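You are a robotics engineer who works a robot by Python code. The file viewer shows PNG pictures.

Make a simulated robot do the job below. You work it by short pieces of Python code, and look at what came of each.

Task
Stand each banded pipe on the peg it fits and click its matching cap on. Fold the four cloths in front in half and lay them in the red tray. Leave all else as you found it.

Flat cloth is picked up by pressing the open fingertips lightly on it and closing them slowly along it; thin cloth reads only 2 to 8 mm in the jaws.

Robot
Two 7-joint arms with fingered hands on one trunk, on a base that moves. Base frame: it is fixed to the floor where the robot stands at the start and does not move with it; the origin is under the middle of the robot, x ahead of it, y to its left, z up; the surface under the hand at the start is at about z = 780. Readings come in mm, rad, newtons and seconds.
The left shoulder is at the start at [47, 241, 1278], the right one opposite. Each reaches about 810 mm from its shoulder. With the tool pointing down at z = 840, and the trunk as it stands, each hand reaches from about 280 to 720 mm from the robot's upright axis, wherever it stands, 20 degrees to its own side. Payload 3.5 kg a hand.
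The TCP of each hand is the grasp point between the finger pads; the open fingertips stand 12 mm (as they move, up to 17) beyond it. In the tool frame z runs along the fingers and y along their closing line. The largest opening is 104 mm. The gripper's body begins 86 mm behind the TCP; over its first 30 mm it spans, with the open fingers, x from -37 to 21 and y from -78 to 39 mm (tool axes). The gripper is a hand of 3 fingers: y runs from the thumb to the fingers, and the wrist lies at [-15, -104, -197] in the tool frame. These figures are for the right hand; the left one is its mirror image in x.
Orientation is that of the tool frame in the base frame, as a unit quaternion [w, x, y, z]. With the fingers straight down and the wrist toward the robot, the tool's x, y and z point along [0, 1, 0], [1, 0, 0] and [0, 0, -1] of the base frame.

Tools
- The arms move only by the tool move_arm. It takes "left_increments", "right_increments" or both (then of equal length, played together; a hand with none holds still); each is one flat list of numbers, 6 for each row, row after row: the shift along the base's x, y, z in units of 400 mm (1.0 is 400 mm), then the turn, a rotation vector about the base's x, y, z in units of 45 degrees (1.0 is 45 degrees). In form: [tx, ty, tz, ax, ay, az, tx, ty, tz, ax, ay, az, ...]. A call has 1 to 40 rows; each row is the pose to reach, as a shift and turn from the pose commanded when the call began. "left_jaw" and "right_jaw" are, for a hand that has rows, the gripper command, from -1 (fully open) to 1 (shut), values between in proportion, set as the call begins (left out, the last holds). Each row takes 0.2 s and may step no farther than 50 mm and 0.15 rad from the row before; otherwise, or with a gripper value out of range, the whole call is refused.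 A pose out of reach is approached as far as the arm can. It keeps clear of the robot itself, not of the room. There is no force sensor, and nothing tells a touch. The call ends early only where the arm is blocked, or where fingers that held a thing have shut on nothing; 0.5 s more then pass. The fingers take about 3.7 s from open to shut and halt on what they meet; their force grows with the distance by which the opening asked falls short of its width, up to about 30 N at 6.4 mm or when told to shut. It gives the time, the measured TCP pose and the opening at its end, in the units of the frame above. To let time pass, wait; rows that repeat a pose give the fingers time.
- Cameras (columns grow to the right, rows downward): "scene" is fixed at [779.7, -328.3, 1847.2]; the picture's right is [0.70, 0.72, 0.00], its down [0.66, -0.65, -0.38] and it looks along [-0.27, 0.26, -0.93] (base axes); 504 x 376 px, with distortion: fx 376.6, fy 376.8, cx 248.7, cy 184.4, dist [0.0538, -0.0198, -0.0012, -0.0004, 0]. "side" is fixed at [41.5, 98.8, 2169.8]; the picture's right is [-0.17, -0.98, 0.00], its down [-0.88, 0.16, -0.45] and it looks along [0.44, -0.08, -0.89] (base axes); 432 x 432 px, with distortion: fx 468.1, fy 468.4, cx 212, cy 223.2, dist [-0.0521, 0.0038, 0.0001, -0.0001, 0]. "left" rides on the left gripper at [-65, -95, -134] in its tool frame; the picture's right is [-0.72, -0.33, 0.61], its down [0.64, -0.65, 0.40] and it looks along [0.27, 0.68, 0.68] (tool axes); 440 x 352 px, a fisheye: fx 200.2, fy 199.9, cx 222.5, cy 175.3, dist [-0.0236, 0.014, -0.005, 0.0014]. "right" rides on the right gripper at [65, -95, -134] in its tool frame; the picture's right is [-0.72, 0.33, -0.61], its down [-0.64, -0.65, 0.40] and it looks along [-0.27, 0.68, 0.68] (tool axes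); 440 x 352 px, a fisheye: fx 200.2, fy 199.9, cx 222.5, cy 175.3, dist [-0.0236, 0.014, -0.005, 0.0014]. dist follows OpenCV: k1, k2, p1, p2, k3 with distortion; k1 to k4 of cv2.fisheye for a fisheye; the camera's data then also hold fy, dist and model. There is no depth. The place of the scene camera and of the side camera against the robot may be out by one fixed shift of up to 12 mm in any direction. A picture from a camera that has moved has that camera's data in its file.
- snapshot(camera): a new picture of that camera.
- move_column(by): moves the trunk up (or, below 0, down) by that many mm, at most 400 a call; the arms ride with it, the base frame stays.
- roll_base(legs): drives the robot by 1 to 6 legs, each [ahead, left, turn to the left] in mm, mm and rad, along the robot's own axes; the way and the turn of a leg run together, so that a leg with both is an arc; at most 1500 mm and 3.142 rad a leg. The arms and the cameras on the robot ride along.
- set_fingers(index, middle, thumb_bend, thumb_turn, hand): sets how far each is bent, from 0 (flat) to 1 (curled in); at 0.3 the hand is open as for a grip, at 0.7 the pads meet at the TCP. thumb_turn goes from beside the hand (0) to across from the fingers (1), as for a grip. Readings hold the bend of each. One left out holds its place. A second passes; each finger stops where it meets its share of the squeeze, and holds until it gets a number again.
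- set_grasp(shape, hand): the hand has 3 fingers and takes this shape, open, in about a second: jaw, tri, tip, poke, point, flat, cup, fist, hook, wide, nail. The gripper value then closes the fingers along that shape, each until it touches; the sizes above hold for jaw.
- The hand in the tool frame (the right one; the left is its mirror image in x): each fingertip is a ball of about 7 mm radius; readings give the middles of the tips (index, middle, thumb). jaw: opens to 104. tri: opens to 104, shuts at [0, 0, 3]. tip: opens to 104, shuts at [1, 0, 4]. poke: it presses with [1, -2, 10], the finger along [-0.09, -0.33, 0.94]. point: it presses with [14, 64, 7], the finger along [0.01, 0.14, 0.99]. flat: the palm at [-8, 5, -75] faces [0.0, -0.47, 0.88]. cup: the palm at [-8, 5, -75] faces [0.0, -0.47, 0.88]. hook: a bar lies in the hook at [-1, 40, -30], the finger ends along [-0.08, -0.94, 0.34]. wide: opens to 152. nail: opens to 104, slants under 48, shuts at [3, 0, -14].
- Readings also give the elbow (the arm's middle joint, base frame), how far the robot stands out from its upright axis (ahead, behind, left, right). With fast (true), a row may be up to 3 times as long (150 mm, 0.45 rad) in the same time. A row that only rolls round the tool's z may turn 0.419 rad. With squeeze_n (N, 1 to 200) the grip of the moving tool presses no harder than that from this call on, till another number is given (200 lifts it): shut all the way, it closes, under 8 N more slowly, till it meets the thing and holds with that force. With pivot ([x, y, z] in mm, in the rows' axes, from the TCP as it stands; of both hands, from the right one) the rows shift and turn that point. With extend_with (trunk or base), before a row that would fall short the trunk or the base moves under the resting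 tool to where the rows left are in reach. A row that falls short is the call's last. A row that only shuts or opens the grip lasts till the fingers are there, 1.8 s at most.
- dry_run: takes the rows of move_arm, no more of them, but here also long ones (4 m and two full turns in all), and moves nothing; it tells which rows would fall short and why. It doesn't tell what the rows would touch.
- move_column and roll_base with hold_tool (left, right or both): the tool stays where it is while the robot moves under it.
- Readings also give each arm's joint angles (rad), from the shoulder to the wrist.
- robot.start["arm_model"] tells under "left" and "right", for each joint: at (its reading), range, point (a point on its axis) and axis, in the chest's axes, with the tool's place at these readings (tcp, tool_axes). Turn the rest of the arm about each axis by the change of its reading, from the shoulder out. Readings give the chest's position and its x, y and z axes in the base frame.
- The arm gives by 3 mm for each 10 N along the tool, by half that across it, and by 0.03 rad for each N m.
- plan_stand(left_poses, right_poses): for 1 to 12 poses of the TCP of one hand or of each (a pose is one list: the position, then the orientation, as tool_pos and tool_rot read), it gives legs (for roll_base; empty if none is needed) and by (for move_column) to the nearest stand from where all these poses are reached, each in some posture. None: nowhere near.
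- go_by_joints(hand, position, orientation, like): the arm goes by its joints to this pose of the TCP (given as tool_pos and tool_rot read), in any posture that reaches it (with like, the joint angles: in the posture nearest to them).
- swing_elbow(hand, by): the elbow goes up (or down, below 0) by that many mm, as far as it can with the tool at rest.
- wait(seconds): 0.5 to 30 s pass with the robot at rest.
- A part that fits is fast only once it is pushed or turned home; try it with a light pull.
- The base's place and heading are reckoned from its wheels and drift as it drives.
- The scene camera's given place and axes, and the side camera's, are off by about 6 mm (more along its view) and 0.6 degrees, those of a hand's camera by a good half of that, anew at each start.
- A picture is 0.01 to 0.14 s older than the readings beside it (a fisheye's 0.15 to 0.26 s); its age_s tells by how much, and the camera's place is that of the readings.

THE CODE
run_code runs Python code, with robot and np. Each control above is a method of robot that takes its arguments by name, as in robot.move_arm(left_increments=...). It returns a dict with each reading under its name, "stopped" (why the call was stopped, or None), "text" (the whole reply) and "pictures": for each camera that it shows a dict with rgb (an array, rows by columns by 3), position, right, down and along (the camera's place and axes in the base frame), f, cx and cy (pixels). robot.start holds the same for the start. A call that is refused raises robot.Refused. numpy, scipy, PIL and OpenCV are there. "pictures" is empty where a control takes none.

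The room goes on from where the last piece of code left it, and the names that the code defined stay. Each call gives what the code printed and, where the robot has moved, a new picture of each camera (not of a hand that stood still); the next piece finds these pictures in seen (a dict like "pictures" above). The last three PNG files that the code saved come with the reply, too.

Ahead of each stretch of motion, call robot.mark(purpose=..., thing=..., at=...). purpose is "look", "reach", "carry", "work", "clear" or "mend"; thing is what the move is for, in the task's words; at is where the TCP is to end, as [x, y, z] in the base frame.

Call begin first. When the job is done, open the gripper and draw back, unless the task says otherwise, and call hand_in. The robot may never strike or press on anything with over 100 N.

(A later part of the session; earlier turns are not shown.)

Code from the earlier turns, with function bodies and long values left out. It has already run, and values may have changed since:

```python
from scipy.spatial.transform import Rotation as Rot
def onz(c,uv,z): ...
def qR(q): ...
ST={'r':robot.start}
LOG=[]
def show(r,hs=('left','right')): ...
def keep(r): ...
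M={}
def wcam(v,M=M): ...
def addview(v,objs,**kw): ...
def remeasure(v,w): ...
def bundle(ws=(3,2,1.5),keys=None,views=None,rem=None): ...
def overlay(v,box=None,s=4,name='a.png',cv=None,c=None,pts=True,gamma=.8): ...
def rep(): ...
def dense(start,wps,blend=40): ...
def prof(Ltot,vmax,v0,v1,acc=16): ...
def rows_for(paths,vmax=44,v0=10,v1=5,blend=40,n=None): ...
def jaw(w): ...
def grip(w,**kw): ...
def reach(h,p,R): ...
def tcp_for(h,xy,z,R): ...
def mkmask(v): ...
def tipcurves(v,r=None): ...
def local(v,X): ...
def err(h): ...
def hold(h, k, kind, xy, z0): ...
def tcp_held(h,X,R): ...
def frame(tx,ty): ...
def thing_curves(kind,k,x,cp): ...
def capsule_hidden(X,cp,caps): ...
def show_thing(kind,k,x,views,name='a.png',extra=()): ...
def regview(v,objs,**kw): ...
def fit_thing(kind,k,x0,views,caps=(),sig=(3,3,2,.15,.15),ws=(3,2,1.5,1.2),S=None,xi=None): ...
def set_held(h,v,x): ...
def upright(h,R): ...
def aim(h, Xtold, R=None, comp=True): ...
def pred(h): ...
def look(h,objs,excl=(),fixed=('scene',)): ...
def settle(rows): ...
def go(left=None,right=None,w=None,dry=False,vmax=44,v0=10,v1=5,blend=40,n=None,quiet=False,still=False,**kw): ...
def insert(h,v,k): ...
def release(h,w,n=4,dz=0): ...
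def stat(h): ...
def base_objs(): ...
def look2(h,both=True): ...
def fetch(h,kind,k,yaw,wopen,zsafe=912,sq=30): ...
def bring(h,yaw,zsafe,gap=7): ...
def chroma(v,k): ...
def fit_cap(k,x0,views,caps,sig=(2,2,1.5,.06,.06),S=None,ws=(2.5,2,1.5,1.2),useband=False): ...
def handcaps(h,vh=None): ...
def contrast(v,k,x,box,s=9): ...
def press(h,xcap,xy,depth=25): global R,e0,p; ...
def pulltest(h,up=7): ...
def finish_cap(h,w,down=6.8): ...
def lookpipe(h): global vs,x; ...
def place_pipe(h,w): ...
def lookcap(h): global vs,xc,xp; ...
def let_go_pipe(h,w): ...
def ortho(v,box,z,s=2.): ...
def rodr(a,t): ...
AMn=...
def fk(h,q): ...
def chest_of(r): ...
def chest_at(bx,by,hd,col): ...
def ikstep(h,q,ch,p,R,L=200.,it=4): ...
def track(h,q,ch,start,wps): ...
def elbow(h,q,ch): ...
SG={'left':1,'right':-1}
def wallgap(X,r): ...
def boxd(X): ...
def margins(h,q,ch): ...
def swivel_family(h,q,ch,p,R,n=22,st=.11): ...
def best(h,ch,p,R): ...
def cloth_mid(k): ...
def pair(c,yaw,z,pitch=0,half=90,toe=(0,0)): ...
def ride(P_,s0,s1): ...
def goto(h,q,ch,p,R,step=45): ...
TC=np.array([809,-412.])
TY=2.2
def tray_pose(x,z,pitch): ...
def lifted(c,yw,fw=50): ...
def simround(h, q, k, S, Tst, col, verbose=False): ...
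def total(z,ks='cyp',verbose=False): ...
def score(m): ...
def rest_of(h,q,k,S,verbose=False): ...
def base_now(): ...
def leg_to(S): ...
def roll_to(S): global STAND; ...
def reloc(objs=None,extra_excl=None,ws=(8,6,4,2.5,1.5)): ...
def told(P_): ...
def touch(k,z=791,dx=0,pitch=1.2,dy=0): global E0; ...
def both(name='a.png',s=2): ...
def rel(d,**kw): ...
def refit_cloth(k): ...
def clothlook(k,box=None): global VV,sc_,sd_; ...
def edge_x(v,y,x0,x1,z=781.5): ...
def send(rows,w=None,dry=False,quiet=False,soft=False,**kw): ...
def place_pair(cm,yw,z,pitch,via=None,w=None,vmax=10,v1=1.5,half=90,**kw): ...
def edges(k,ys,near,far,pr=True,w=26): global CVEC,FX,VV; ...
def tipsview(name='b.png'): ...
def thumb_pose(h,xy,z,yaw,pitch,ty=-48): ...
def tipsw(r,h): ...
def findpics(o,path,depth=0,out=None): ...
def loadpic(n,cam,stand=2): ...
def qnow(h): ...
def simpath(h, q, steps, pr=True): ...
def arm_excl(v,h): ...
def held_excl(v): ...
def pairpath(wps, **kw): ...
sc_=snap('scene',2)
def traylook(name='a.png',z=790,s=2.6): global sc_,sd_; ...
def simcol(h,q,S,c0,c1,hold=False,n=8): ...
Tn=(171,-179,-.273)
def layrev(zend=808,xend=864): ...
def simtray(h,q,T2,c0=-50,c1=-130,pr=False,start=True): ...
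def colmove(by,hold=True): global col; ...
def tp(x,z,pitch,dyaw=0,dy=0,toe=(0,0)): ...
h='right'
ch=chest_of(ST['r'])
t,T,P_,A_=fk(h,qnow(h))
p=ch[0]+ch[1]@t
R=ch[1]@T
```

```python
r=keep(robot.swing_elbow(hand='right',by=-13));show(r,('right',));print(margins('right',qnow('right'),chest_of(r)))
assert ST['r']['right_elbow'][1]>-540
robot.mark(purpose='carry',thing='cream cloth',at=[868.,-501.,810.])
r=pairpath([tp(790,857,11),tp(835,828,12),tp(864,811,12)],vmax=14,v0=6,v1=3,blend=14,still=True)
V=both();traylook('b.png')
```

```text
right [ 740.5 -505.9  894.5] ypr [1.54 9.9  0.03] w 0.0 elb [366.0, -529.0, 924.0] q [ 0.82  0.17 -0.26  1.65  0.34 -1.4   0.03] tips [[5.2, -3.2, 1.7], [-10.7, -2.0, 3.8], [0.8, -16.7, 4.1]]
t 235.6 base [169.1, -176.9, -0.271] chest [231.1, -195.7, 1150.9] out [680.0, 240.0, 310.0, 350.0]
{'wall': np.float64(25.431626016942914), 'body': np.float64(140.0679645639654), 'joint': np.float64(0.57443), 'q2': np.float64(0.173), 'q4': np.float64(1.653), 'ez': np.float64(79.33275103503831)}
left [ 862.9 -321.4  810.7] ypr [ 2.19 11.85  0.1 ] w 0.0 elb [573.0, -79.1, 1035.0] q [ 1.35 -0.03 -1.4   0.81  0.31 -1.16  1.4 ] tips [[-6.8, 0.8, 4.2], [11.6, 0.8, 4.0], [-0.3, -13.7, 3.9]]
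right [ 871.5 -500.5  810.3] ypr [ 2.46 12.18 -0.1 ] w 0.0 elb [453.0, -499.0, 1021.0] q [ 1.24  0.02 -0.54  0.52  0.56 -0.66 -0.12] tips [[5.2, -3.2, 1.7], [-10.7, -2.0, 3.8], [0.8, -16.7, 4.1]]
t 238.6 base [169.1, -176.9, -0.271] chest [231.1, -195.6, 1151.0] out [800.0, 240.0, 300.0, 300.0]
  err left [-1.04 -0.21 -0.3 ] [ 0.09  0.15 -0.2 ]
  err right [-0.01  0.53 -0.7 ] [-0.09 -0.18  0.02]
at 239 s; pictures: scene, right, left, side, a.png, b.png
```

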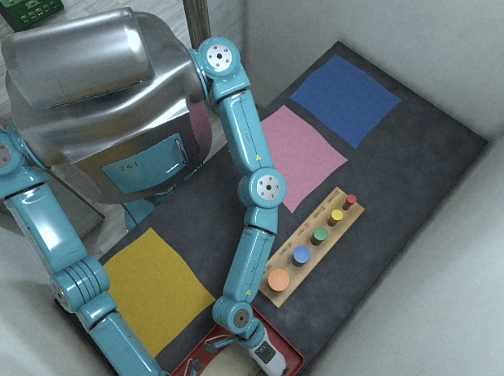

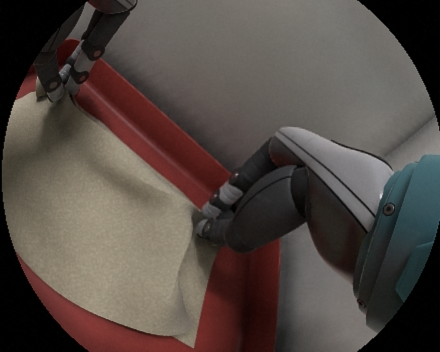

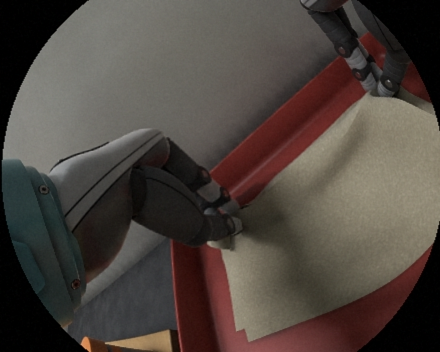

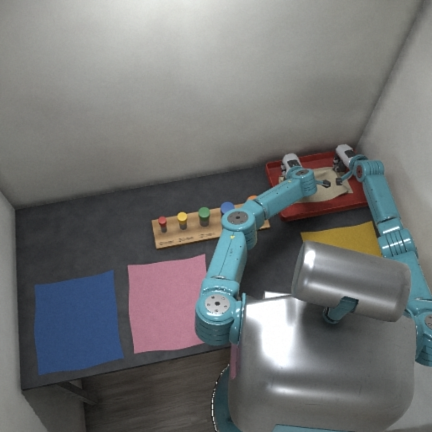

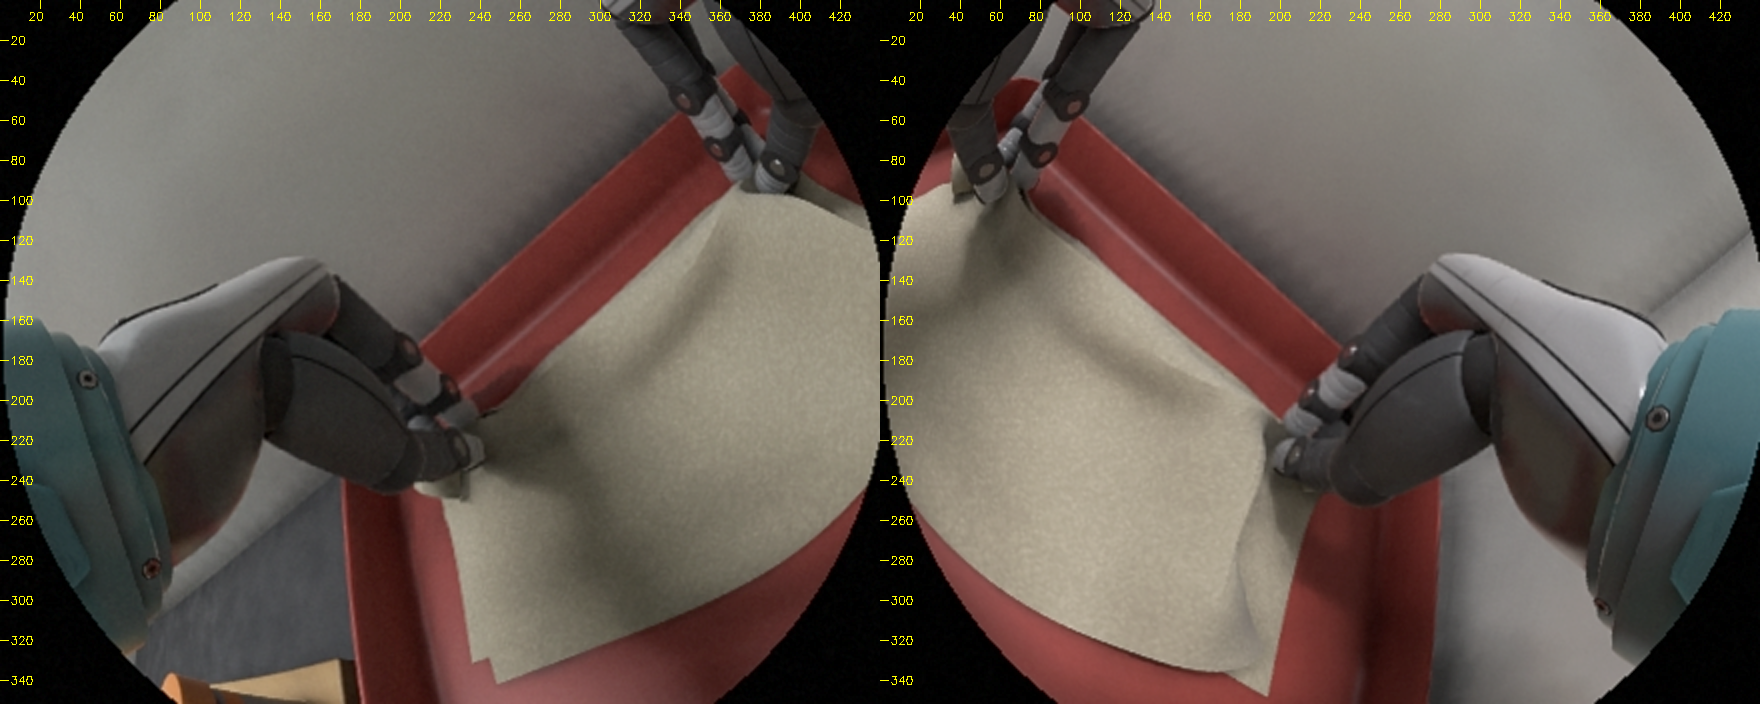

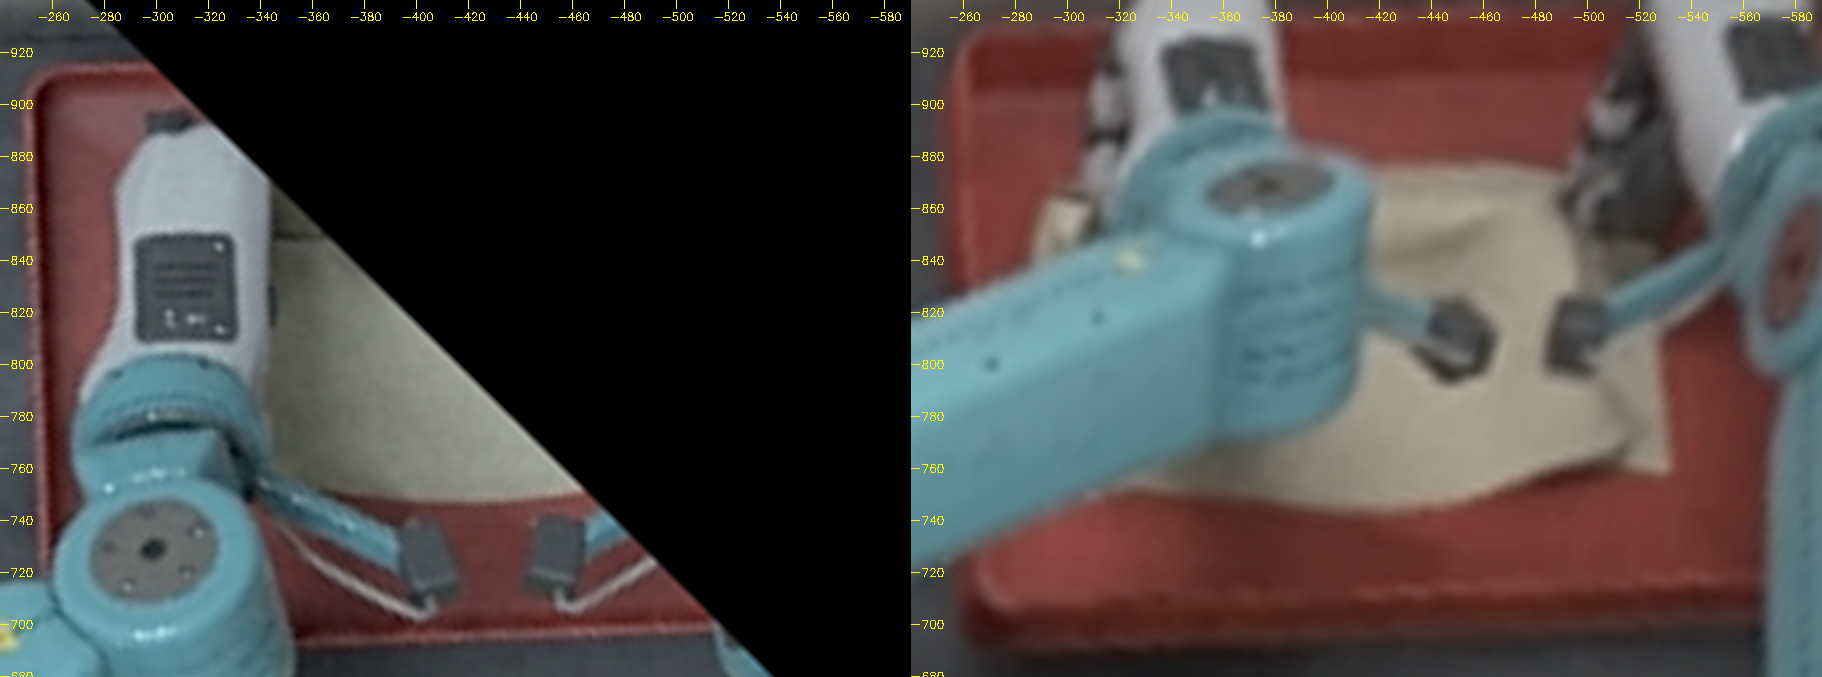

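```python
robot.mark(purpose='clear',thing='cream cloth',at=[850.,-501.,870.])
r=send({h:np.zeros((1,6)) for h in SG},{h:32 for h in SG},soft=True)
V=both('b.png')
```

```text
left [ 862.9 -321.   810.6] ypr [ 2.27 11.86  0.09] w 31.1 elb [574.0, -79.0, 1035.0] q [ 1.35 -0.03 -1.4   0.81  0.31 -1.16  1.4 ] tips [[-5.9, 23.6, 3.8], [11.2, 23.0, 4.5], [-0.3, -24.2, 2.7]]
right [ 871.5 -500.6  810.3] ypr [ 2.46 12.18 -0.1 ] w 31.7 elb [452.0, -499.0, 1021.0] q [ 1.24  0.02 -0.54  0.53  0.56 -0.66 -0.12] tips [[5.7, 23.6, 4.2], [-11.0, 23.1, 3.1], [0.4, -23.4, 2.8]]
t 239.8 base [169.1, -176.9, -0.271] chest [231.2, -195.5, 1151.0] out [820.0, 240.0, 300.0, 300.0]
  err left [-1.04  0.19 -0.4 ] [ 0.08  0.14 -0.12]
  err right [-0.01  0.43 -0.7 ] [-0.09 -0.18  0.02]
at 240 s; pictures: scene, right, left, side, b.png
```

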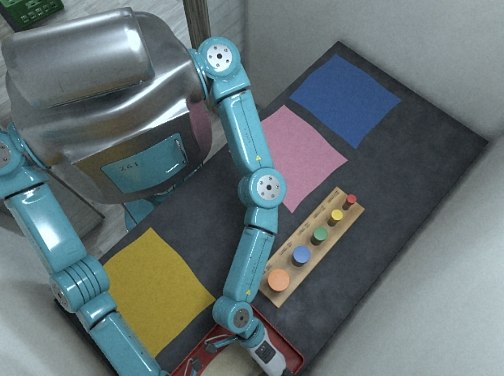

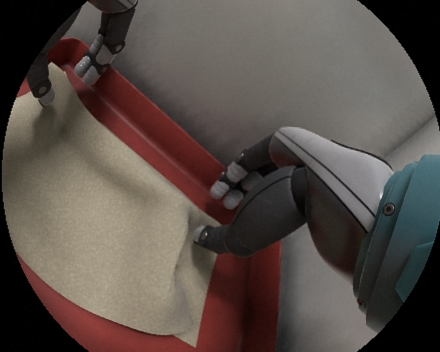

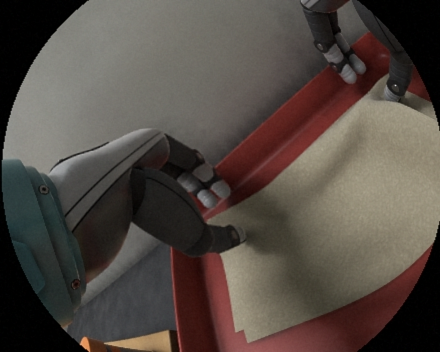

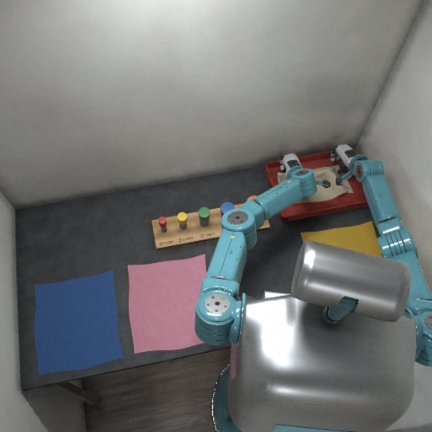

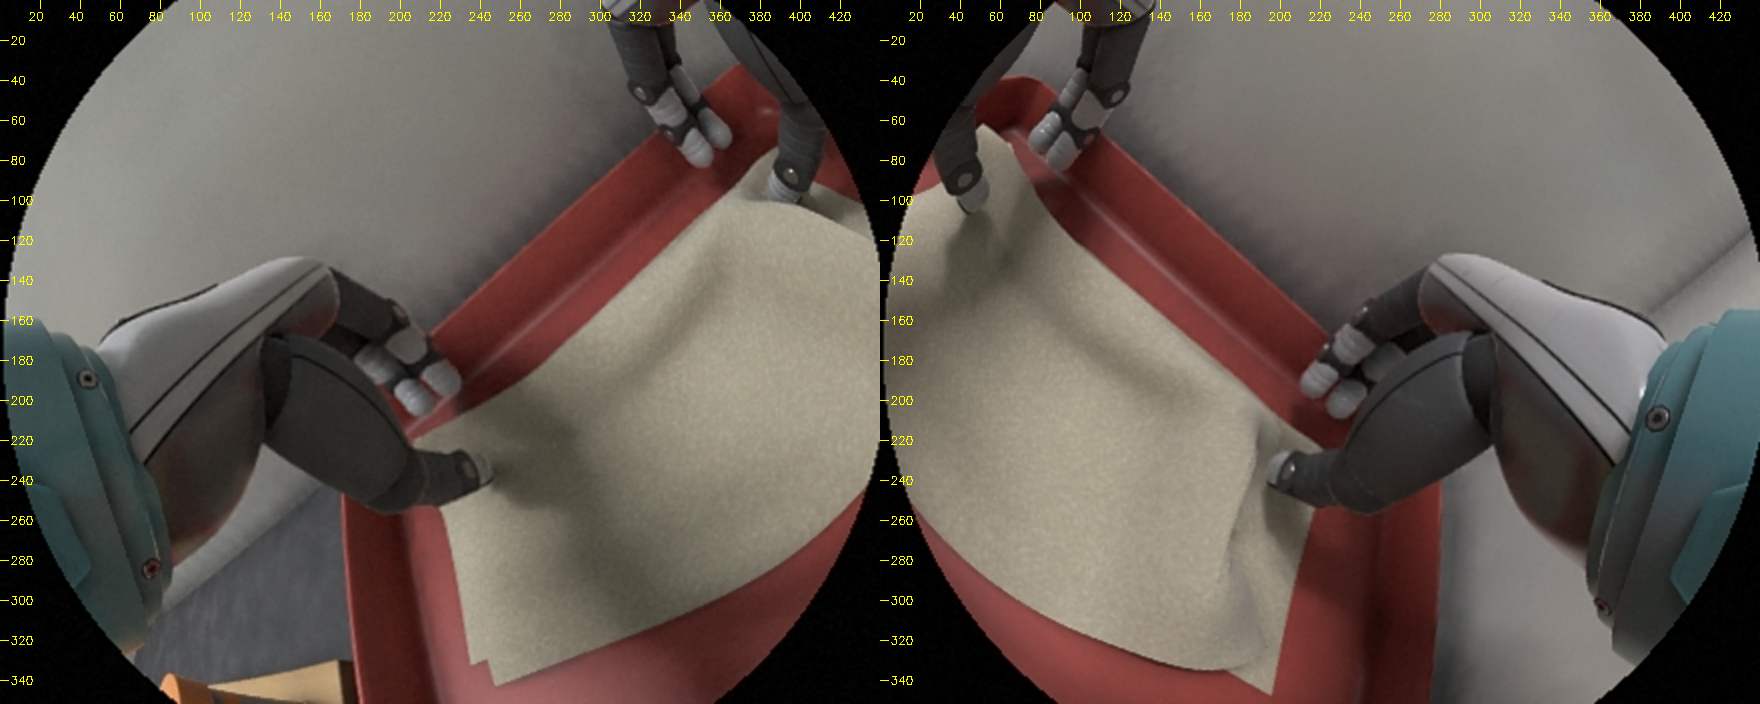

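```python
def fkp(h,q,ch): t,T,_,_=fk(h,q);return ch[0]+ch[1]@t,Rot.from_matrix(ch[1]@T)
def track(h,q,ch,wps,stepf,step=15):
    p0,R0=fkp(h,q,ch);Q=[q]
    for p,R in wps:
        rv=(R*R0.inv()).as_rotvec();n=int(max(np.linalg.norm(p-p0)/step,np.linalg.norm(rv)/.05))+1
        for i in range(1,n+1): q=stepf(h,q,ch,p0+(p-p0)*i/n,(Rot.from_rotvec(rv*i/n)*R0).as_matrix());Q.append(q)
        p0,R0=p,R
    return np.array(Q)
def mkstep(kind,k=0,lam=5,m0=.5):
    def f(h,q,ch,p,R,L=200.):
        pc=ch[1].T@(p-ch[0]);Rc=ch[1].T@R;q=q.copy();rg=AMn[h]['rg'];mid=rg.mean(1);hw=(rg[:,1]-rg[:,0])/2
        for it in range(3):
            t,T,P,A=fk(h,q);e=np.r_[pc-t,L*Rot.from_matrix(Rc@T.T).as_rotvec()];J=np.vstack([np.cross(A,t-P).T,L*A.T])
            Jp=J.T@np.linalg.inv(J@J.T+lam**2*np.eye(6));dq=Jp@e
            if it==0 and k:
                v=np.linalg.svd(J)[2][-1]
                if kind=='mid': g=-(q-mid)/hw**2
                if kind=='zero': g=-q
                if kind=='lim': g=np.maximum(m0-(q-rg[:,0]),0)-np.maximum(m0-(rg[:,1]-q),0)
                if kind=='q2': g=np.eye(7)[1]*max(m0-q[1],0)
                dq=dq+k*v*(v@g)
            q=q+dq
        return q
    return f
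i0=len(LOG)
idx={round(r_['time_s'],1):i for i,r_ in enumerate(LOG)}
def LP(t,h): r_=LOG[idx[t]];return np.array(r_[h+'_tool_pos'],float),qR(r_[h+'_tool_rot'])
MOV=[('A',198.1,200.6,lambda h:[(LP(198.1,h)[0]+[0,0,80],LP(200.6,h)[1])]),
('B',218.1,222.9,lambda h:[told(pair([770,-395],-7,975,10)[h]),told(tray_pose(862,965,20)[h])]),
('C',222.9,226.1,lambda h:[told(tray_pose(858,913,21)[h])]),
('D',231.2,234.6,lambda h:[told(P_[h]) for P_ in [tp(780,945,18),tp(712,960,8,-8,5),tp(680,950,8,-8,8),tp(688,923,8,-6,5)]]),
('E',235.6,238.6,lambda h:[told(P_[h]) for P_ in [tp(790,857,11),tp(835,828,12)]])]
def evalm(f):
    o=[]
    for h in SG:
        for nm,t0,t1,wp in MOV:
            q0=np.array(LOG[idx[t0]][h+'_joint angles']);q1=np.array(LOG[idx[t1]][h+'_joint angles']);ch=chest_of(LOG[idx[t1]])
            Q=track(h,q0,ch,wp(h)+[fkp(h,q1,ch)],f);o.append(Q[-1][2]-q1[2])
    return np.array(o)
print('pinv',evalm(mkstep('mid',0)).round(2))
for kind,k,m0 in(('mid',.02,0),('zero',.005,0),('lim',.3,.5),('lim',.1,.8),('q2',.1,.35),('q2',.5,.25)): print(kind,k,m0,evalm(mkstep(kind,k,5,m0)).round(2))
```

```text
pinv [ 0.01  0.18  0.04  0.1  -0.02  0.13  0.16 -0.01  0.11  0.25]
mid 0.02 0 [ 0.01  0.19  0.06  0.12  0.01  0.12  0.12 -0.01  0.06  0.22]
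zero 0.005 0 [0.05 0.25 0.09 0.19 0.05 0.15 0.19 0.01 0.12 0.26]
lim 0.3 0.5 [-0.02  0.15  0.03 -0.04 -0.04  0.14  0.13 -0.01  0.08  0.23]
lim 0.1 0.8 [-0.04  0.1   0.03 -0.03 -0.06  0.09  0.02 -0.04 -0.05  0.15]
q2 0.1 0.35 [ 0.01  0.14  0.03  0.07 -0.03  0.1   0.04 -0.04  0.02  0.17]
q2 0.5 0.25 [ 0.01  0.09  0.    0.03 -0.05  0.07 -0.07 -0.07  0.    0.07]
at 240 s; pictures: none, as the robot has not moved
```

```python
def mkw(k,m0,pw=1,hyst=True,lam=5):
    def f(h,q,ch,p,R,L=200.):
        pc=ch[1].T@(p-ch[0]);Rc=ch[1].T@R;q=q.copy();rg=AMn[h]['rg']
        for it in range(3):
            t,T,P,A=fk(h,q);e=np.r_[pc-t,L*Rot.from_matrix(Rc@T.T).as_rotvec()];J=np.vstack([np.cross(A,t-P).T,L*A.T])
            dq=J.T@np.linalg.solve(J@J.T+lam**2*np.eye(6),e)
            lo,hi=q-rg[:,0],rg[:,1]-q;d=np.maximum(np.where(dq<0,lo,hi) if hyst else np.minimum(lo,hi),.02)
            Wi=1/(1+k*(m0/d)**pw)
            q=q+Wi*(J.T@np.linalg.solve((J*Wi)@J.T+lam**2*np.eye(6),e))
        return q
    return f
def evale(f):
    o=[]
    for h in SG:
        for nm,t0,t1,wp in MOV:
            q0=np.array(LOG[idx[t0]][h+'_joint angles']);q1=np.array(LOG[idx[t1]][h+'_joint angles']);ch=chest_of(LOG[idx[t1]])
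            Q=track(h,q0,ch,wp(h)+[fkp(h,q1,ch)],f);o.append(np.sign(Q[-1][2]-q1[2])*np.linalg.norm(fk(h,Q[-1])[2][3]-fk(h,q1)[2][3]))
    return np.array(o)
R_=[]
for kind,ks,ms in(('lim',(.05,.1,.2,.4,1),(.5,.6,.7,.8,1.)),('q2',(.2,.5,1),(.15,.2,.25,.3))):
    for k in ks:
        for m0 in ms: e=evale(mkstep(kind,k,5,m0));R_.append((np.sqrt((e**2).mean()),kind,k,m0,e.round(0)))
for k in(.3,1,3):
    for pw in(1,2,3):
        for hy in(True,False): e=evale(mkw(k,.5,pw,hy));R_.append((np.sqrt((e**2).mean()),'w',k,(pw,hy),e.round(0)))
print(evale(mkstep('mid',0)).round(0))
for x in sorted(R_,key=lambda x:x[0])[:10]: print(x)
```

```text
[ 1. 16.  5. 21. -2. 43.  7. -1. 29. 12.]
(np.float64(7.546076784214209), 'q2', 0.5, 0.3, array([  1.,   6.,  -0.,   0.,  -6.,  12.,  -6., -14., -11.,   1.]))
(np.float64(7.951996860562466), 'q2', 1, 0.25, array([  1.,   2.,  -3.,  -5.,  -8.,  13.,  -8., -16.,  -5.,  -2.]))
(np.float64(8.723288571160296), 'q2', 0.5, 0.25, array([  1.,   8.,   0.,   6.,  -5.,  22.,  -3., -10.,   1.,   3.]))
(np.float64(10.17718697155947), 'q2', 1, 0.2, array([  1.,   6.,  -2.,   5.,  -6.,  27.,  -3., -11.,   9.,   2.]))
(np.float64(10.545129287737469), 'q2', 0.2, 0.3, array([ 1., 11.,  3., 12., -4., 27., -0., -7.,  1.,  7.]))
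(np.float64(11.47149466037092), 'lim', 0.05, 1.0, array([ -9.,  10.,   4.,   1.,  -6.,  29.,   1.,  -5., -12.,   8.]))
(np.float64(11.492378506600167), 'lim', 0.1, 0.8, array([ -8.,   9.,   3.,  -6.,  -6.,  29.,   1.,  -6., -12.,   8.]))
(np.float64(11.546850648463826), 'q2', 1, 0.3, array([  1.,  -1.,  -4., -14.,  -9.,  -1., -12., -22., -19.,  -5.]))
(np.float64(12.481601361957223), 'lim', 0.1, 0.7, array([-6., 11.,  4.,  0., -5., 35.,  3., -4.,  3.,  9.]))
(np.float64(12.639286021230534), 'q2', 0.5, 0.2, array([ 1., 10.,  1., 12., -4., 33., -0., -7., 13.,  6.]))
at 240 s; pictures: none, as the robot has not moved
```

```python
import time
STEP=mkstep('q2',.7,5,.27)
def goto(h,q,ch,p,R,step=18):
    p0,R0=fkp(h,q,ch);rv=(R*R0.inv()).as_rotvec();rg=AMn[h]['rg']
    n=int(max(np.linalg.norm(p-p0)/step,np.linalg.norm(rv)/.06))+1;sc=999;worst=None
    for i in range(1,n+1):
        pi=p0+(p-p0)*i/n;q=STEP(h,q,ch,pi,(Rot.from_rotvec(rv*i/n)*R0).as_matrix())
        if i%2 and i<n: continue
        m=margins(h,q,ch);e=np.linalg.norm(fkp(h,q,ch)[0]-pi);s=score(m)-(100+e if e>2 else 0)
        if s<sc: sc,worst=s,m
    return q,sc,worst
def score(m): return min(m['wall']-5,m['body']+5,(m['joint']-.03)*300,(m['q2']+.15)*250,(m['q4']-.4)*150,m['ez']-20)
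def LAY(xe=852,ze=814): return [tp(680,950,8,-8,8),tp(688,923,8,-6,5),tp(735,895,10,-1,0),tp(790,857,11),tp(xe-27,ze+17,12),tp(xe,ze,12)]
def seq(h,q,ch,W_):
    S_=[]
    for P_ in W_: q,s,m=goto(h,q,ch,*P_[h]);S_.append(s)
    return q,min(S_)
t0=time.time()
qmid={h:np.array(LOG[idx[234.6]][h+'_joint angles']) for h in SG};qmid['right']=np.array(LOG[idx[235.6]]['right_joint angles'])
res=[]
for c in(-80,-105,-130):
  for by in(-180,-165,-150):
    for hd in(-10,-13,-16):
        T2=(175,by,np.radians(hd));ch=chest_at(*T2,c);o=[]
        for h in SG:
            q,_,_=goto(h,qmid[h],ch,*LAY()[2][h]);q,_,_=goto(h,q,ch,*LAY()[0][h]);q,s=seq(h,q,ch,LAY());o.append(round(s))
        res.append((min(o),c,by,hd,o))
print(time.time()-t0)
for c in(-80,-105,-130): print(sorted([x for x in res if x[1]==c],key=lambda x:-x[0])[:4])
```

```text
2.834409236907959
[(-16, -80, -180, -13, [-16, 9]), (-33, -80, -180, -16, [21, -33]), (-114, -80, -165, -16, [-2, -114]), (-135, -80, -165, -10, [-135, 16])]
[(12, -105, -165, -16, [22, 12]), (6, -105, -180, -13, [11, 6]), (1, -105, -180, -16, [40, 1]), (1, -105, -150, -16, [1, 23])]
[(19, -130, -150, -16, [20, 19]), (10, -130, -165, -13, [10, 10]), (9, -130, -165, -16, [32, 9]), (3, -130, -180, -13, [27, 3])]
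at 240 s; pictures: none, as the robot has not moved
```

```python
JAMB=np.array([(-147,-442),(-175,385)])
def basegap(S): return min(np.linalg.norm(JAMB-np.array(S[:2]),axis=1).min()-240,588-S[1]-240,S[1]+633-240)
qret={}
for h in SG: qret[h],_,_=goto(h,qnow(h),chest_at(*Tn,-130),*pair([730,-385],-6,890,8)[h])
def pickscore(h,q,k,S,c,dy=0):
    cc,yy=cloth_mid(k);cc=cc+[0,dy];ch=chest_at(*S,c)
    q,_,_=goto(h,q,ch,*pair(cc+[20,0],yy,880,4)[h],step=40)
    s0=score(margins(h,q,ch))
    q,s1,m1=goto(h,q,ch,*pair(cc,yy,792,0)[h],step=25);qp=q
    q,s2,m2=goto(h,q,ch,*pair(cc+[10,0],yy,880,2)[h],step=25)
    q,s3,m3=goto(h,q,ch,*pair(cc+[50,-np.sign(cc[1])*40*(abs(cc[1])>300)],yy,955,6)[h],step=25)
    s,m=min((s1,m1),(s2,m2),(s3,m3),key=lambda x:x[0])
    return min(s0,s),m,qp
t0=time.time();RES={}
for k,bys,hds in(('y',(-120,-140,-160,-180,-200),(-32,-26,-20,-14)),('p',(60,100,140),(0,8,16)),('b',(110,135,160,185,210),(8,14,20,26,32))):
    for c in(-50,-105):
        res=[]
        for bx in(-20,10,40,70):
            for by in bys:
                for hd in hds:
                    S=(bx,by,np.radians(hd))
                    if basegap(S)<25: continue
                    o=[pickscore(h,qret[h],k,S,c)[0] for h in SG];res.append((round(min(o)),bx,by,hd,np.round(o).tolist(),round(basegap(S))))
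        RES[k,c]=sorted(res,key=lambda x:-x[0]);print(k,c,RES[k,c][:5],round(time.time()-t0))
```

```text
y -50 [(20, -20, -120, -26, [41.0, 20.0], 106), (20, -20, -140, -32, [75.0, 20.0], 88), (20, 10, -120, -32, [55.0, 20.0], 118), (20, 10, -120, -26, [44.0, 20.0], 118), (20, 40, -120, -32, [31.0, 20.0], 132)] 3
y -105 [(20, -20, -120, -32, [35.0, 20.0], 106), (18, -20, -120, -26, [59.0, 18.0], 106), (10, 10, -120, -32, [10.0, 15.0], 118), (6, 10, -120, -26, [34.0, 6.0], 118), (5, -20, -140, -32, [32.0, 5.0], 88)] 6
p -50 [(55, -20, 60, 16, [64.0, 55.0], 120), (53, -20, 100, 16, [53.0, 60.0], 84), (49, -20, 60, 8, [49.0, 77.0], 120), (45, -20, 140, 16, [45.0, 71.0], 50), (40, 10, 100, 16, [40.0, 40.0], 100)] 7
p -105 [(27, -20, 60, 0, [27.0, 55.0], 120), (22, -20, 60, 8, [36.0, 22.0], 120), (21, -20, 100, 8, [27.0, 21.0], 84), (21, -20, 140, 8, [21.0, 27.0], 50), (19, 10, 60, 0, [19.0, 29.0], 134)] 8
b -50 [(-39, -20, 110, 32, [-39.0, 32.0], 76), (-60, 10, 110, 32, [-60.0, 8.0], 91), (-61, -20, 135, 32, [-61.0, 23.0], 54), (-63, -20, 110, 26, [-63.0, 24.0], 76), (-77, 40, 110, 32, [-77.0, -15.0], 109)] 12
b -105 [(-67, -20, 110, 32, [-67.0, -18.0], 76), (-84, 10, 110, 32, [-84.0, -42.0], 91), (-87, -20, 110, 26, [-87.0, 9.0], 76), (-87, -20, 135, 32, [-87.0, -28.0], 54), (-98, 40, 110, 32, [-98.0, -66.0], 109)] 16
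at 240 s; pictures: none, as the robot has not moved
```

```python
def jambgap(X,r):
    X=np.atleast_2d(X);a=np.hypot(np.maximum(X[:,0]+175,0),np.maximum(385-X[:,1],0));b=np.hypot(np.maximum(X[:,0]+147,0),np.maximum(X[:,1]+442,0));return min(a.min(),b.min())-r
def wallgap(X,r): X=np.atleast_2d(X);return min(min((588+.0386*X[:,0]-X[:,1]).min(),(X[:,1]+633-.0386*X[:,0]).min())-r,jambgap(X,r)-15)
def lowq(h,q,ch,q2=.27):
    p,R=fkp(h,q,ch);fam=swivel_family(h,q,ch,p,R.as_matrix(),n=16,st=.11);fam=[f for f in fam if f[2]>=q[2]-1e-6 and f[1]>=q2] or [q]
    return max(fam,key=lambda f:f[2])
def pickscore(h,q,k,S,c,dy=0,low=False):
    cc,yy=cloth_mid(k);cc=cc+[0,dy];ch=chest_at(*S,c)
    q,_,_=goto(h,q,ch,*pair(cc+[20,0],yy,880,4)[h],step=40)
    if low: q=lowq(h,q,ch)
    s0=score(margins(h,q,ch))
    q,s1,m1=goto(h,q,ch,*pair(cc,yy,792,0)[h],step=25);qp=q
    q,s2,m2=goto(h,q,ch,*pair(cc+[10,0],yy,880,2)[h],step=25)
    q,s3,m3=goto(h,q,ch,*pair(cc+[50,-np.sign(cc[1])*40*(abs(cc[1])>300)],yy,955,6)[h],step=25)
    s,m=min((s1,m1),(s2,m2),(s3,m3),key=lambda x:x[0])
    return min(s0,s),m,qp
print('crate',onz(wcam(sc_),np.array([[30.,22.]]),0),onz(wcam(sc_),np.array([[30.,22.]]),250))
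t0=time.time()
for k,bys,hds in(('y',(-60,-90,-120,-150),(-38,-32,-26,-20)),('b',(40,70,100,130,160,190),(14,20,26,32,38))):
    for c in(-50,-105,-130):
        res=[]
        for bx in(-50,-20,10,40):
            for by in bys:
                for hd in hds:
                    S=(bx,by,np.radians(hd))
                    if basegap(S)<25: continue
                    o=[pickscore(h,qret[h],k,S,c,low=(k=='b' and h=='left'))[0] for h in SG];res.append((round(min(o)),bx,by,hd,np.round(o).tolist(),round(basegap(S))))
        RES[k,c]=sorted(res,key=lambda x:-x[0]);print(k,c,RES[k,c][:5],round(time.time()-t0))
```

```text
crate [[-1495.55     0.67     0.  ]] [[-1187.09   -42.91   250.  ]]
y -50 [(20, 10, -90, -32, [54.0, 20.0], 145), (20, 10, -120, -32, [55.0, 20.0], 118), (20, 10, -120, -26, [44.0, 20.0], 118), (20, 40, -60, -32, [23.0, 20.0], 185), (20, 40, -90, -38, [20.0, 20.0], 159)] 3
y -105 [(20, -50, -90, -26, [31.0, 20.0], 125), (20, -20, -60, -32, [47.0, 20.0], 163), (20, -20, -90, -32, [46.0, 20.0], 134), (20, -20, -90, -26, [34.0, 20.0], 134), (20, 10, -60, -32, [37.0, 20.0], 173)] 5
y -130 [(20, -50, -60, -32, [56.0, 20.0], 154), (20, -50, -90, -26, [41.0, 20.0], 125), (20, -20, -60, -32, [42.0, 20.0], 163), (20, -20, -90, -32, [27.0, 20.0], 134), (20, -20, -90, -26, [42.0, 20.0], 134)] 7
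b -50 [(10, -20, 70, 32, [10.0, 23.0], 111), (10, -20, 100, 26, [10.0, 16.0], 84), (10, 10, 70, 32, [10.0, 23.0], 125), (10, 10, 100, 26, [10.0, 16.0], 100), (10, 40, 100, 26, [10.0, 13.0], 117)] 15
b -105 [(10, -50, 40, 32, [10.0, 16.0], 127), (10, -20, 40, 32, [10.0, 14.0], 138), (4, -50, 70, 26, [10.0, 4.0], 99), (3, -20, 70, 26, [10.0, 3.0], 111), (3, -20, 100, 26, [3.0, 14.0], 84)] 23
b -130 [(10, -50, 40, 32, [10.0, 19.0], 127), (5, -50, 70, 26, [10.0, 5.0], 99), (2, -20, 40, 32, [10.0, 2.0], 138), (2, -20, 70, 26, [10.0, 2.0], 111), (0, -50, 70, 32, [-0.0, 6.0], 99)] 31
at 240 s; pictures: none, as the robot has not moved
```

```python
def arc(S0,S1,f):
    S0=np.array(S0,float);S1=np.array(S1,float);dth=S1[2]-S0[2];d=S1[:2]-S0[:2]
    if abs(dth)<1e-6: return S0+(S1-S0)*f
    a=-(1-f)*dth/2;k=np.sin(f*dth/2)/np.sin(dth/2);c,s=np.cos(a),np.sin(a)
    return np.r_[S0[:2]+k*np.array([c*d[0]-s*d[1],s*d[0]+c*d[1]]),S0[2]+f*dth]
PIPES=np.array([[*M['G'+k][:2],M['C'+k][2]] for k in 'rygbo'])
def pipegap(X,r=0):
    X=np.atleast_2d(X);d=np.linalg.norm(X[:,None,:2]-PIPES[None,:,:2],axis=2)-PIPES[:,2];dz=np.maximum(X[:,2:3]-872,0)
    return (np.hypot(np.maximum(d,0),dz)).min()-r
def rollsim(h,q,S0,S1,c,cloth=False):
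    o=[]
    for f in np.linspace(0,1,11):
        S=arc(S0,S1,f);ch=chest_at(*S,c);m=margins(h,q,ch);p,R=fkp(h,q,ch)
        pts=p+R.apply([[0,45,12],[0,-45,12],[25,0,12],[-25,0,12]])
        if cloth: pts=np.vstack([pts]+[p+R.apply([SG[h]*x,y,0])-[0,0,130] for x in(-90,-45,0,40) for y in(-30,30)])
        m['pipe']=pipegap(pts);m['hand']=wallgap(pts,10);m['base']=basegap(S);o.append((min(score(m),m['pipe']-5,m['hand']-5,m['base']-20),m))
    return min(o,key=lambda x:x[0])
def rideP(P_,S0,S1): return {h:ride(P_[h],S0,S1) for h in SG}
def prepick(k,z=885,dy=0): cc,yy=cloth_mid(k);return pair(cc+[10,dy],yy,z,3)
def roundsim(h,q,k,T0,S,T1,c=-130,low=False,pr=False,dy=0,z=885):
    cc,yy=cloth_mid(k);cc=cc+[0,dy];out=[]
    def st(nm,res):
        q,s,m=res;out.append(s)
        if pr: print('  ',h[0],nm,round(s),{k:round(float(v),2) for k,v in m.items()})
        return q
    ch=chest_at(*T0,c)
    q=st('up',goto(h,q,ch,*tp(840,875,10)[h]))
    q=st('ret',goto(h,q,ch,*ride(prepick(k,z,dy)[h],S,T0)))
    if low: q=lowq(h,q,ch)
    st('roll',(q,*rollsim(h,q,T0,S,c)));ch=chest_at(*S,c)
    q=st('pick',goto(h,q,ch,*pair(cc,yy,792,0)[h]))
    q=st('lift',goto(h,q,ch,*pair(cc,yy,870,0)[h]))
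    q=st('lift2',goto(h,q,ch,*ride(LAY()[0][h],T1,S)))
    st('roll2',(q,*rollsim(h,q,S,T1,c,True)));ch=chest_at(*T1,c)
    for P_ in LAY()[1:]: q=st('lay',goto(h,q,ch,*P_[h]))
    return min(out),q
T1=(175,-150,np.radians(-16));Sy=(-20,-75,np.radians(-30))
qq={}
for h in SG: s,qq[h]=roundsim(h,qnow(h),'y',Tn,Sy,T1,pr=True)
res=[]
for bx in(-70,-40,-10):
    for by in(20,60,100):
        for hd in(-6,2,10,18):
            S=(bx,by,np.radians(hd));o=[roundsim(h,qq[h],'p',T1,S,T1)[0] for h in SG];res.append((round(min(o)),round(sum(o)),bx,by,hd,np.round(o).tolist()))
print(sorted(res,key=lambda x:(-x[0],-x[1]))[:8])
```

```text
l up 45 {'wall': 240.93, 'body': 151.22, 'joint': 0.43, 'q2': 0.03, 'q4': 0.97, 'ez': 196.7}
   l ret 59 {'wall': 233.94, 'body': 163.12, 'joint': 0.23, 'q2': 0.1, 'q4': 1.39, 'ez': 208.45}
   l roll 59 {'wall': 233.94, 'body': 163.12, 'joint': 0.23, 'q2': 0.1, 'q4': 1.39, 'ez': 208.45, 'pipe': 89.48, 'hand': 260.13, 'base': 172.67}
   l pick 56 {'wall': 235.31, 'body': 152.67, 'joint': 0.41, 'q2': 0.07, 'q4': 1.26, 'ez': 172.4}
   l lift 60 {'wall': 235.31, 'body': 158.19, 'joint': 0.35, 'q2': 0.09, 'q4': 1.32, 'ez': 186.75}
   l lift2 51 {'wall': 263.43, 'body': 139.08, 'joint': 0.2, 'q2': 0.12, 'q4': 1.72, 'ez': 250.02}
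   l roll2 51 {'wall': 263.43, 'body': 139.08, 'joint': 0.2, 'q2': 0.12, 'q4': 1.72, 'ez': 250.02, 'pipe': 276.75, 'hand': 147.7, 'base': 148.35}
   l lay 60 {'wall': 261.07, 'body': 144.25, 'joint': 0.23, 'q2': 0.1, 'q4': 1.67, 'ez': 238.41}
   l lay 53 {'wall': 245.32, 'body': 152.15, 'joint': 0.32, 'q2': 0.06, 'q4': 1.49, 'ez': 229.92}
   l lay 47 {'wall': 242.93, 'body': 154.81, 'joint': 0.44, 'q2': 0.04, 'q4': 1.25, 'ez': 218.45}
   l lay 36 {'wall': 242.92, 'body': 147.22, 'joint': 0.4, 'q2': -0.01, 'q4': 1.04, 'ez': 209.73}
   l lay 20 {'wall': 242.92, 'body': 137.19, 'joint': 0.33, 'q2': -0.07, 'q4': 0.83, 'ez': 205.33}
   r up 2 {'wall': 7.27, 'body': 173.81, 'joint': 0.6, 'q2': 0.2, 'q4': 1.02, 'ez': 159.35}
   r ret -18 {'wall': -12.99, 'body': 185.76, 'joint': 0.67, 'q2': 0.27, 'q4': 1.17, 'ez': 161.27}
   r roll -18 {'wall': -12.99, 'body': 185.76, 'joint': 0.67, 'q2': 0.27, 'q4': 1.17, 'ez': 161.27, 'pipe': 269.08, 'hand': 83.75, 'base': 172.67}
   r pick 20 {'wall': 25.13, 'body': 172.49, 'joint': 0.64, 'q2': 0.24, 'q4': 1.02, 'ez': 134.9}
   r lift 20 {'wall': 25.13, 'body': 178.82, 'joint': 0.66, 'q2': 0.26, 'q4': 1.09, 'ez': 143.8}
   r lift2 2 {'wall': 7.2, 'body': 200.78, 'joint': 0.45, 'q2': 0.6, 'q4': 2.0, 'ez': 131.46}
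   r roll2 -60 {'wall': -55.11, 'body': 200.78, 'joint': 0.45, 'q2': 0.6, 'q4': 2.0, 'ez': 131.46, 'pipe': 216.56, 'hand': 54.83, 'base': 194.68}
   r lay -57 {'wall': -52.33, 'body': 206.37, 'joint': 0.56, 'q2': 0.6, 'q4': 1.94, 'ez': 123.29}
   r lay -50 {'wall': -44.98, 'body': 211.56, 'joint': 0.67, 'q2': 0.57, 'q4': 1.81, 'ez': 122.49}
   r lay -28 {'wall': -22.95, 'body': 202.32, 'joint': 0.86, 'q2': 0.46, 'q4': 1.51, 'ez': 123.68}
   r lay 2 {'wall': 7.29, 'body': 184.52, 'joint': 0.72, 'q2': 0.32, 'q4': 1.17, 'ez': 131.86}
   r lay 28 {'wall': 32.52, 'body': 170.26, 'joint': 0.58, 'q2': 0.18, 'q4': 0.78, 'ez': 155.22}
[(-56, -61, -10, 20, 18, [-5.0, -56.0]), (-57, -58, -10, 60, 10, [-2.0, -57.0]), (-57, -61, -40, 20, 18, [-4.0, -57.0]), (-58, -61, -10, 100, 10, [-3.0, -58.0]), (-58, -62, -40, 60, 10, [-4.0, -58.0]), (-58, -63, -10, 60, 18, [-5.0, -58.0]), (-59, -61, -10, 100, 2, [-2.0, -59.0]), (-59, -62, -40, 100, 10, [-3.0, -59.0])]
at 240 s; pictures: none, as the robot has not moved
```

```python
def mk2(a,b,c,kl=0,ml=.4,k=1.,lam=5):
    def f(h,q,ch,p,R,L=200.):
        pc=ch[1].T@(p-ch[0]);Rc=ch[1].T@R;q=q.copy();rg=AMn[h]['rg']
        for it in range(3):
            t,T,P,A=fk(h,q);e=np.r_[pc-t,L*Rot.from_matrix(Rc@T.T).as_rotvec()];J=np.vstack([np.cross(A,t-P).T,L*A.T])
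            dq=J.T@np.linalg.solve(J@J.T+lam**2*np.eye(6),e)
            if it==0:
                g=kl*(np.maximum(ml-(q-rg[:,0]),0)-np.maximum(ml-(rg[:,1]-q),0));g[1]+=k*max(a-b*max(q[0]-c,0)-q[1],0)
                if g.any(): v=np.linalg.svd(J)[2][-1];dq=dq+v*(v@g)
            q=q+dq
        return q
    return f
R_=[]
for a in(.25,.3,.35):
    for b in(0,.3,.6,1):
        for c in(.6,.8):
            for kl in(0,.3):
                for k in(.5,2):
                    e=evale(mk2(a,b,c,kl,.4,k));R_.append((round(np.sqrt((e**2).mean()),1),a,b,c,kl,k,e.round(0)))
for x in sorted(R_,key=lambda x:x[0])[:12]: print(x)
```

```text
(np.float64(5.3), 0.25, 0.3, 0.6, 0.3, 2, array([ 1., 10., -1.,  2., -3., 10.,  1., -4.,  5.,  5.]))
(np.float64(5.3), 0.35, 0.3, 0.6, 0.3, 0.5, array([ 1., 11.,  1.,  1., -3.,  2., -2., -9., -5.,  4.]))
(np.float64(5.4), 0.3, 0.3, 0.6, 0.3, 2, array([  1.,   7.,  -3.,   2.,  -3.,  -5.,  -3., -12.,  -7.,   1.]))
(np.float64(5.8), 0.25, 0.3, 0.8, 0.3, 2, array([  1.,   6.,  -3.,   2.,  -4.,   4.,  -4., -14.,  -8.,  -0.]))
(np.float64(6.1), 0.25, 0.6, 0.8, 0.3, 2, array([ 1., 14.,  3.,  2., -3.,  4., -1., -7., -7.,  6.]))
(np.float64(6.4), 0.3, 0.3, 0.8, 0.3, 0.5, array([  1.,  11.,   1.,   1.,  -3.,  11.,  -3., -10.,  -6.,   3.]))
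(np.float64(6.5), 0.3, 0.6, 0.6, 0.3, 2, array([ 1., 15.,  4.,  2., -3., -1.,  1., -1.,  4., 12.]))
(np.float64(6.6), 0.3, 0.3, 0.6, 0.3, 0.5, array([ 1., 13.,  2.,  2., -3., 12.,  1., -6.,  6.,  6.]))
(np.float64(6.6), 0.3, 0.6, 0.8, 0.3, 0.5, array([ 1., 14.,  3.,  2., -3., 11.,  1., -7., -2.,  6.]))
(np.float64(6.7), 0.25, 1, 0.8, 0.3, 2, array([ 1., 15.,  5.,  2., -3.,  4., -1., -5., -7.,  9.]))
(np.float64(6.7), 0.35, 0.6, 0.6, 0.3, 0.5, array([ 1., 15.,  4.,  2., -3.,  4.,  3., -2.,  8., 10.]))
(np.float64(6.7), 0.35, 1, 0.8, 0.3, 0.5, array([  1.,  15.,   4.,   2.,  -3.,  -0.,  -0.,  -7., -10.,   7.]))
at 240 s; pictures: none, as the robot has not moved
```

```python
STEP=mk2(.3,.3,.6,.3,.4,2)
def tuck(h,q,ch,extra=0.):
    # lowest swivel that the controller would keep
    p,R=fkp(h,q,ch);fam=swivel_family(h,q,ch,p,R.as_matrix(),n=18,st=.09)
    fam=[f for f in fam if f[2]>=q[2]-1e-6 and f[1]>=.3-.3*max(f[0]-.6,0)+extra] or [q]
    return max(fam,key=lambda f:f[2])
def roundsim(h,q,k,T0,S,T1,c=-130,ret=None,sw=(),pr=False,dy=0):
    cc,yy=cloth_mid(k);cc=cc+[0,dy];out=[]
    def st(nm,res):
        q,s,m=res;out.append(s)
        if pr: print('  ',h[0],nm,round(s),{k:round(float(v),2) for k,v in m.items()},q[:4].round(2))
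        if h[0]+':'+nm in sw:
            q2=tuck(h,q,ch)
            if pr: print('     swing',(ch[1]@(fk(h,q2)[2][3]-fk(h,q)[2][3])).round(0),q2[:4].round(2))
            q=q2
        return q
    ch=chest_at(*T0,c)
    for P_ in ret: q=st('ret',goto(h,q,ch,*P_[h]))
    s_=rollsim(h,q,T0,S,c);ch=chest_at(*S,c);q=st('roll',(q,*s_))
    q=st('pre',goto(h,q,ch,*pair(cc,yy,830,0)[h]))
    q=st('pick',goto(h,q,ch,*pair(cc,yy,792,0)[h]))
    q=st('lift',goto(h,q,ch,*pair(cc,yy,870,0)[h]))
    q=st('lift2',goto(h,q,ch,*ride(LAY()[0][h],T1,S)))
    s_=rollsim(h,q,S,T1,c,True);ch=chest_at(*T1,c);q=st('roll2',(q,*s_))
    for P_ in LAY()[1:]: q=st('lay',goto(h,q,ch,*P_[h]))
    return min(out),q
ret=[tp(860,852,12),]
res=[]
for bx in(-50,-20,10):
    for by in(-30,-55,-80):
        for hd in(-26,-30,-34):
            S=(bx,by,np.radians(hd));o=[roundsim(h,qnow(h),'y',Tn,S,T1,ret=ret,sw=('r:lift2',))[0] for h in SG];res.append((round(min(o)),round(sum(o)),bx,by,hd,np.round(o).tolist()))
res.sort(key=lambda x:(-x[0],-x[1]));print(res[:8])
Sy=(res[0][2],res[0][3],np.radians(res[0][4]))
for h in SG: s,qq[h]=roundsim(h,qnow(h),'y',Tn,Sy,T1,ret=ret,sw=('r:lift2',),pr=True)
```

```text
[(20, 41, -50, -55, -30, [20.0, 20.0]), (20, 41, -20, -55, -30, [20.0, 20.0]), (20, 40, 10, -55, -30, [20.0, 20.0]), (18, 38, 10, -30, -34, [20.0, 18.0]), (17, 38, -20, -30, -34, [20.0, 17.0]), (15, 36, -50, -80, -26, [20.0, 15.0]), (14, 34, -20, -80, -26, [20.0, 14.0]), (12, 33, 10, -80, -26, [20.0, 12.0])]
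   l ret 45 {'wall': 241.81, 'body': 151.17, 'joint': 0.43, 'q2': 0.03, 'q4': 0.96, 'ez': 197.73} [ 1.4   0.05 -1.39  1.01]
   l roll 50 {'wall': 242.92, 'body': 155.25, 'joint': 0.45, 'q2': 0.05, 'q4': 1.01, 'ez': 202.87, 'pipe': 145.52, 'hand': 244.81, 'base': 172.67} [ 1.4   0.05 -1.39  1.01]
   l pre 40 {'wall': 235.31, 'body': 146.8, 'joint': 0.41, 'q2': 0.01, 'q4': 1.12, 'ez': 189.66} [ 1.35  0.01 -1.33  1.12]
   l pick 35 {'wall': 235.31, 'body': 140.76, 'joint': 0.39, 'q2': -0.01, 'q4': 1.03, 'ez': 177.35} [ 1.31 -0.01 -1.39  1.03]
   l lift 40 {'wall': 235.31, 'body': 147.22, 'joint': 0.41, 'q2': 0.01, 'q4': 1.1, 'ez': 191.6} [ 1.43  0.03 -1.35  1.17]
   l lift2 47 {'wall': 284.58, 'body': 139.08, 'joint': 0.19, 'q2': 0.11, 'q4': 1.72, 'ez': 243.82} [ 1.54  0.11 -1.4   1.72]
   l roll2 47 {'wall': 284.58, 'body': 139.08, 'joint': 0.19, 'q2': 0.11, 'q4': 1.72, 'ez': 243.82, 'pipe': 292.56, 'hand': 168.86, 'base': 158.97} [ 1.54  0.11 -1.4   1.72]
   l lay 58 {'wall': 261.07, 'body': 144.19, 'joint': 0.22, 'q2': 0.1, 'q4': 1.67, 'ez': 234.91} [ 1.52  0.1  -1.46  1.67]
   l lay 53 {'wall': 245.32, 'body': 152.11, 'joint': 0.32, 'q2': 0.06, 'q4': 1.49, 'ez': 229.04} [ 1.5   0.06 -1.52  1.49]
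   l lay 47 {'wall': 242.93, 'body': 154.74, 'joint': 0.44, 'q2': 0.04, 'q4': 1.25, 'ez': 217.74} [ 1.47  0.04 -1.56  1.25]
   l lay 36 {'wall': 242.92, 'body': 147.15, 'joint': 0.4, 'q2': -0.01, 'q4': 1.04, 'ez': 209.17} [ 1.44 -0.01 -1.58  1.04]
   l lay 20 {'wall': 242.92, 'body': 137.14, 'joint': 0.33, 'q2': -0.07, 'q4': 0.83, 'ez': 204.98} [ 1.42 -0.07 -1.58  0.83]
   r ret 22 {'wall': 26.61, 'body': 163.41, 'joint': 0.52, 'q2': 0.12, 'q4': 0.84, 'ez': 161.86} [ 1.19  0.12 -0.6   0.84]
   r roll 22 {'wall': 26.61, 'body': 163.41, 'joint': 0.52, 'q2': 0.12, 'q4': 0.84, 'ez': 161.86, 'pipe': 305.37, 'hand': 64.68, 'base': 172.67} [ 1.19  0.12 -0.6   0.84]
   r pre 20 {'wall': 25.12, 'body': 168.71, 'joint': 0.54, 'q2': 0.14, 'q4': 0.77, 'ez': 173.25} [ 1.23  0.14 -0.61  0.77]
   r pick 20 {'wall': 25.12, 'body': 162.03, 'joint': 0.5, 'q2': 0.1, 'q4': 0.64, 'ez': 168.33} [ 1.22  0.1  -0.61  0.64]
   r lift 20 {'wall': 25.12, 'body': 167.79, 'joint': 0.53, 'q2': 0.13, 'q4': 0.75, 'ez': 172.06} [ 1.27  0.16 -0.61  0.85]
   r lift2 32 {'wall': 37.4, 'body': 185.47, 'joint': 0.68, 'q2': 0.27, 'q4': 1.19, 'ez': 156.64} [ 0.89  0.54 -0.47  2.  ]
     swing [ 33.  62. -40.] [ 0.79  0.27 -0.21  2.  ]
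   r roll2 22 {'wall': 26.58, 'body': 157.18, 'joint': 0.27, 'q2': 0.27, 'q4': 2.0, 'ez': 77.89, 'pipe': 216.56, 'hand': 54.83, 'base': 194.68} [ 0.79  0.27 -0.21  2.  ]
   r lay 21 {'wall': 26.42, 'body': 155.08, 'joint': 0.38, 'q2': 0.28, 'q4': 1.94, 'ez': 71.17} [ 0.75  0.28 -0.22  1.94]
   r lay 24 {'wall': 28.55, 'body': 154.82, 'joint': 0.5, 'q2': 0.27, 'q4': 1.81, 'ez': 74.92} [ 0.81  0.25 -0.25  1.67]
   r lay 28 {'wall': 32.53, 'body': 152.55, 'joint': 0.59, 'q2': 0.19, 'q4': 1.33, 'ez': 97.35} [ 0.91  0.19 -0.31  1.33]
   r lay 28 {'wall': 32.52, 'body': 154.28, 'joint': 0.55, 'q2': 0.15, 'q4': 1.07, 'ez': 115.92} [ 1.    0.15 -0.36  1.07]
   r lay 28 {'wall': 32.51, 'body': 155.98, 'joint': 0.49, 'q2': 0.09, 'q4': 0.78, 'ez': 143.47} [ 1.11  0.09 -0.41  0.78]
at 240 s; pictures: none, as the robot has not moved
```

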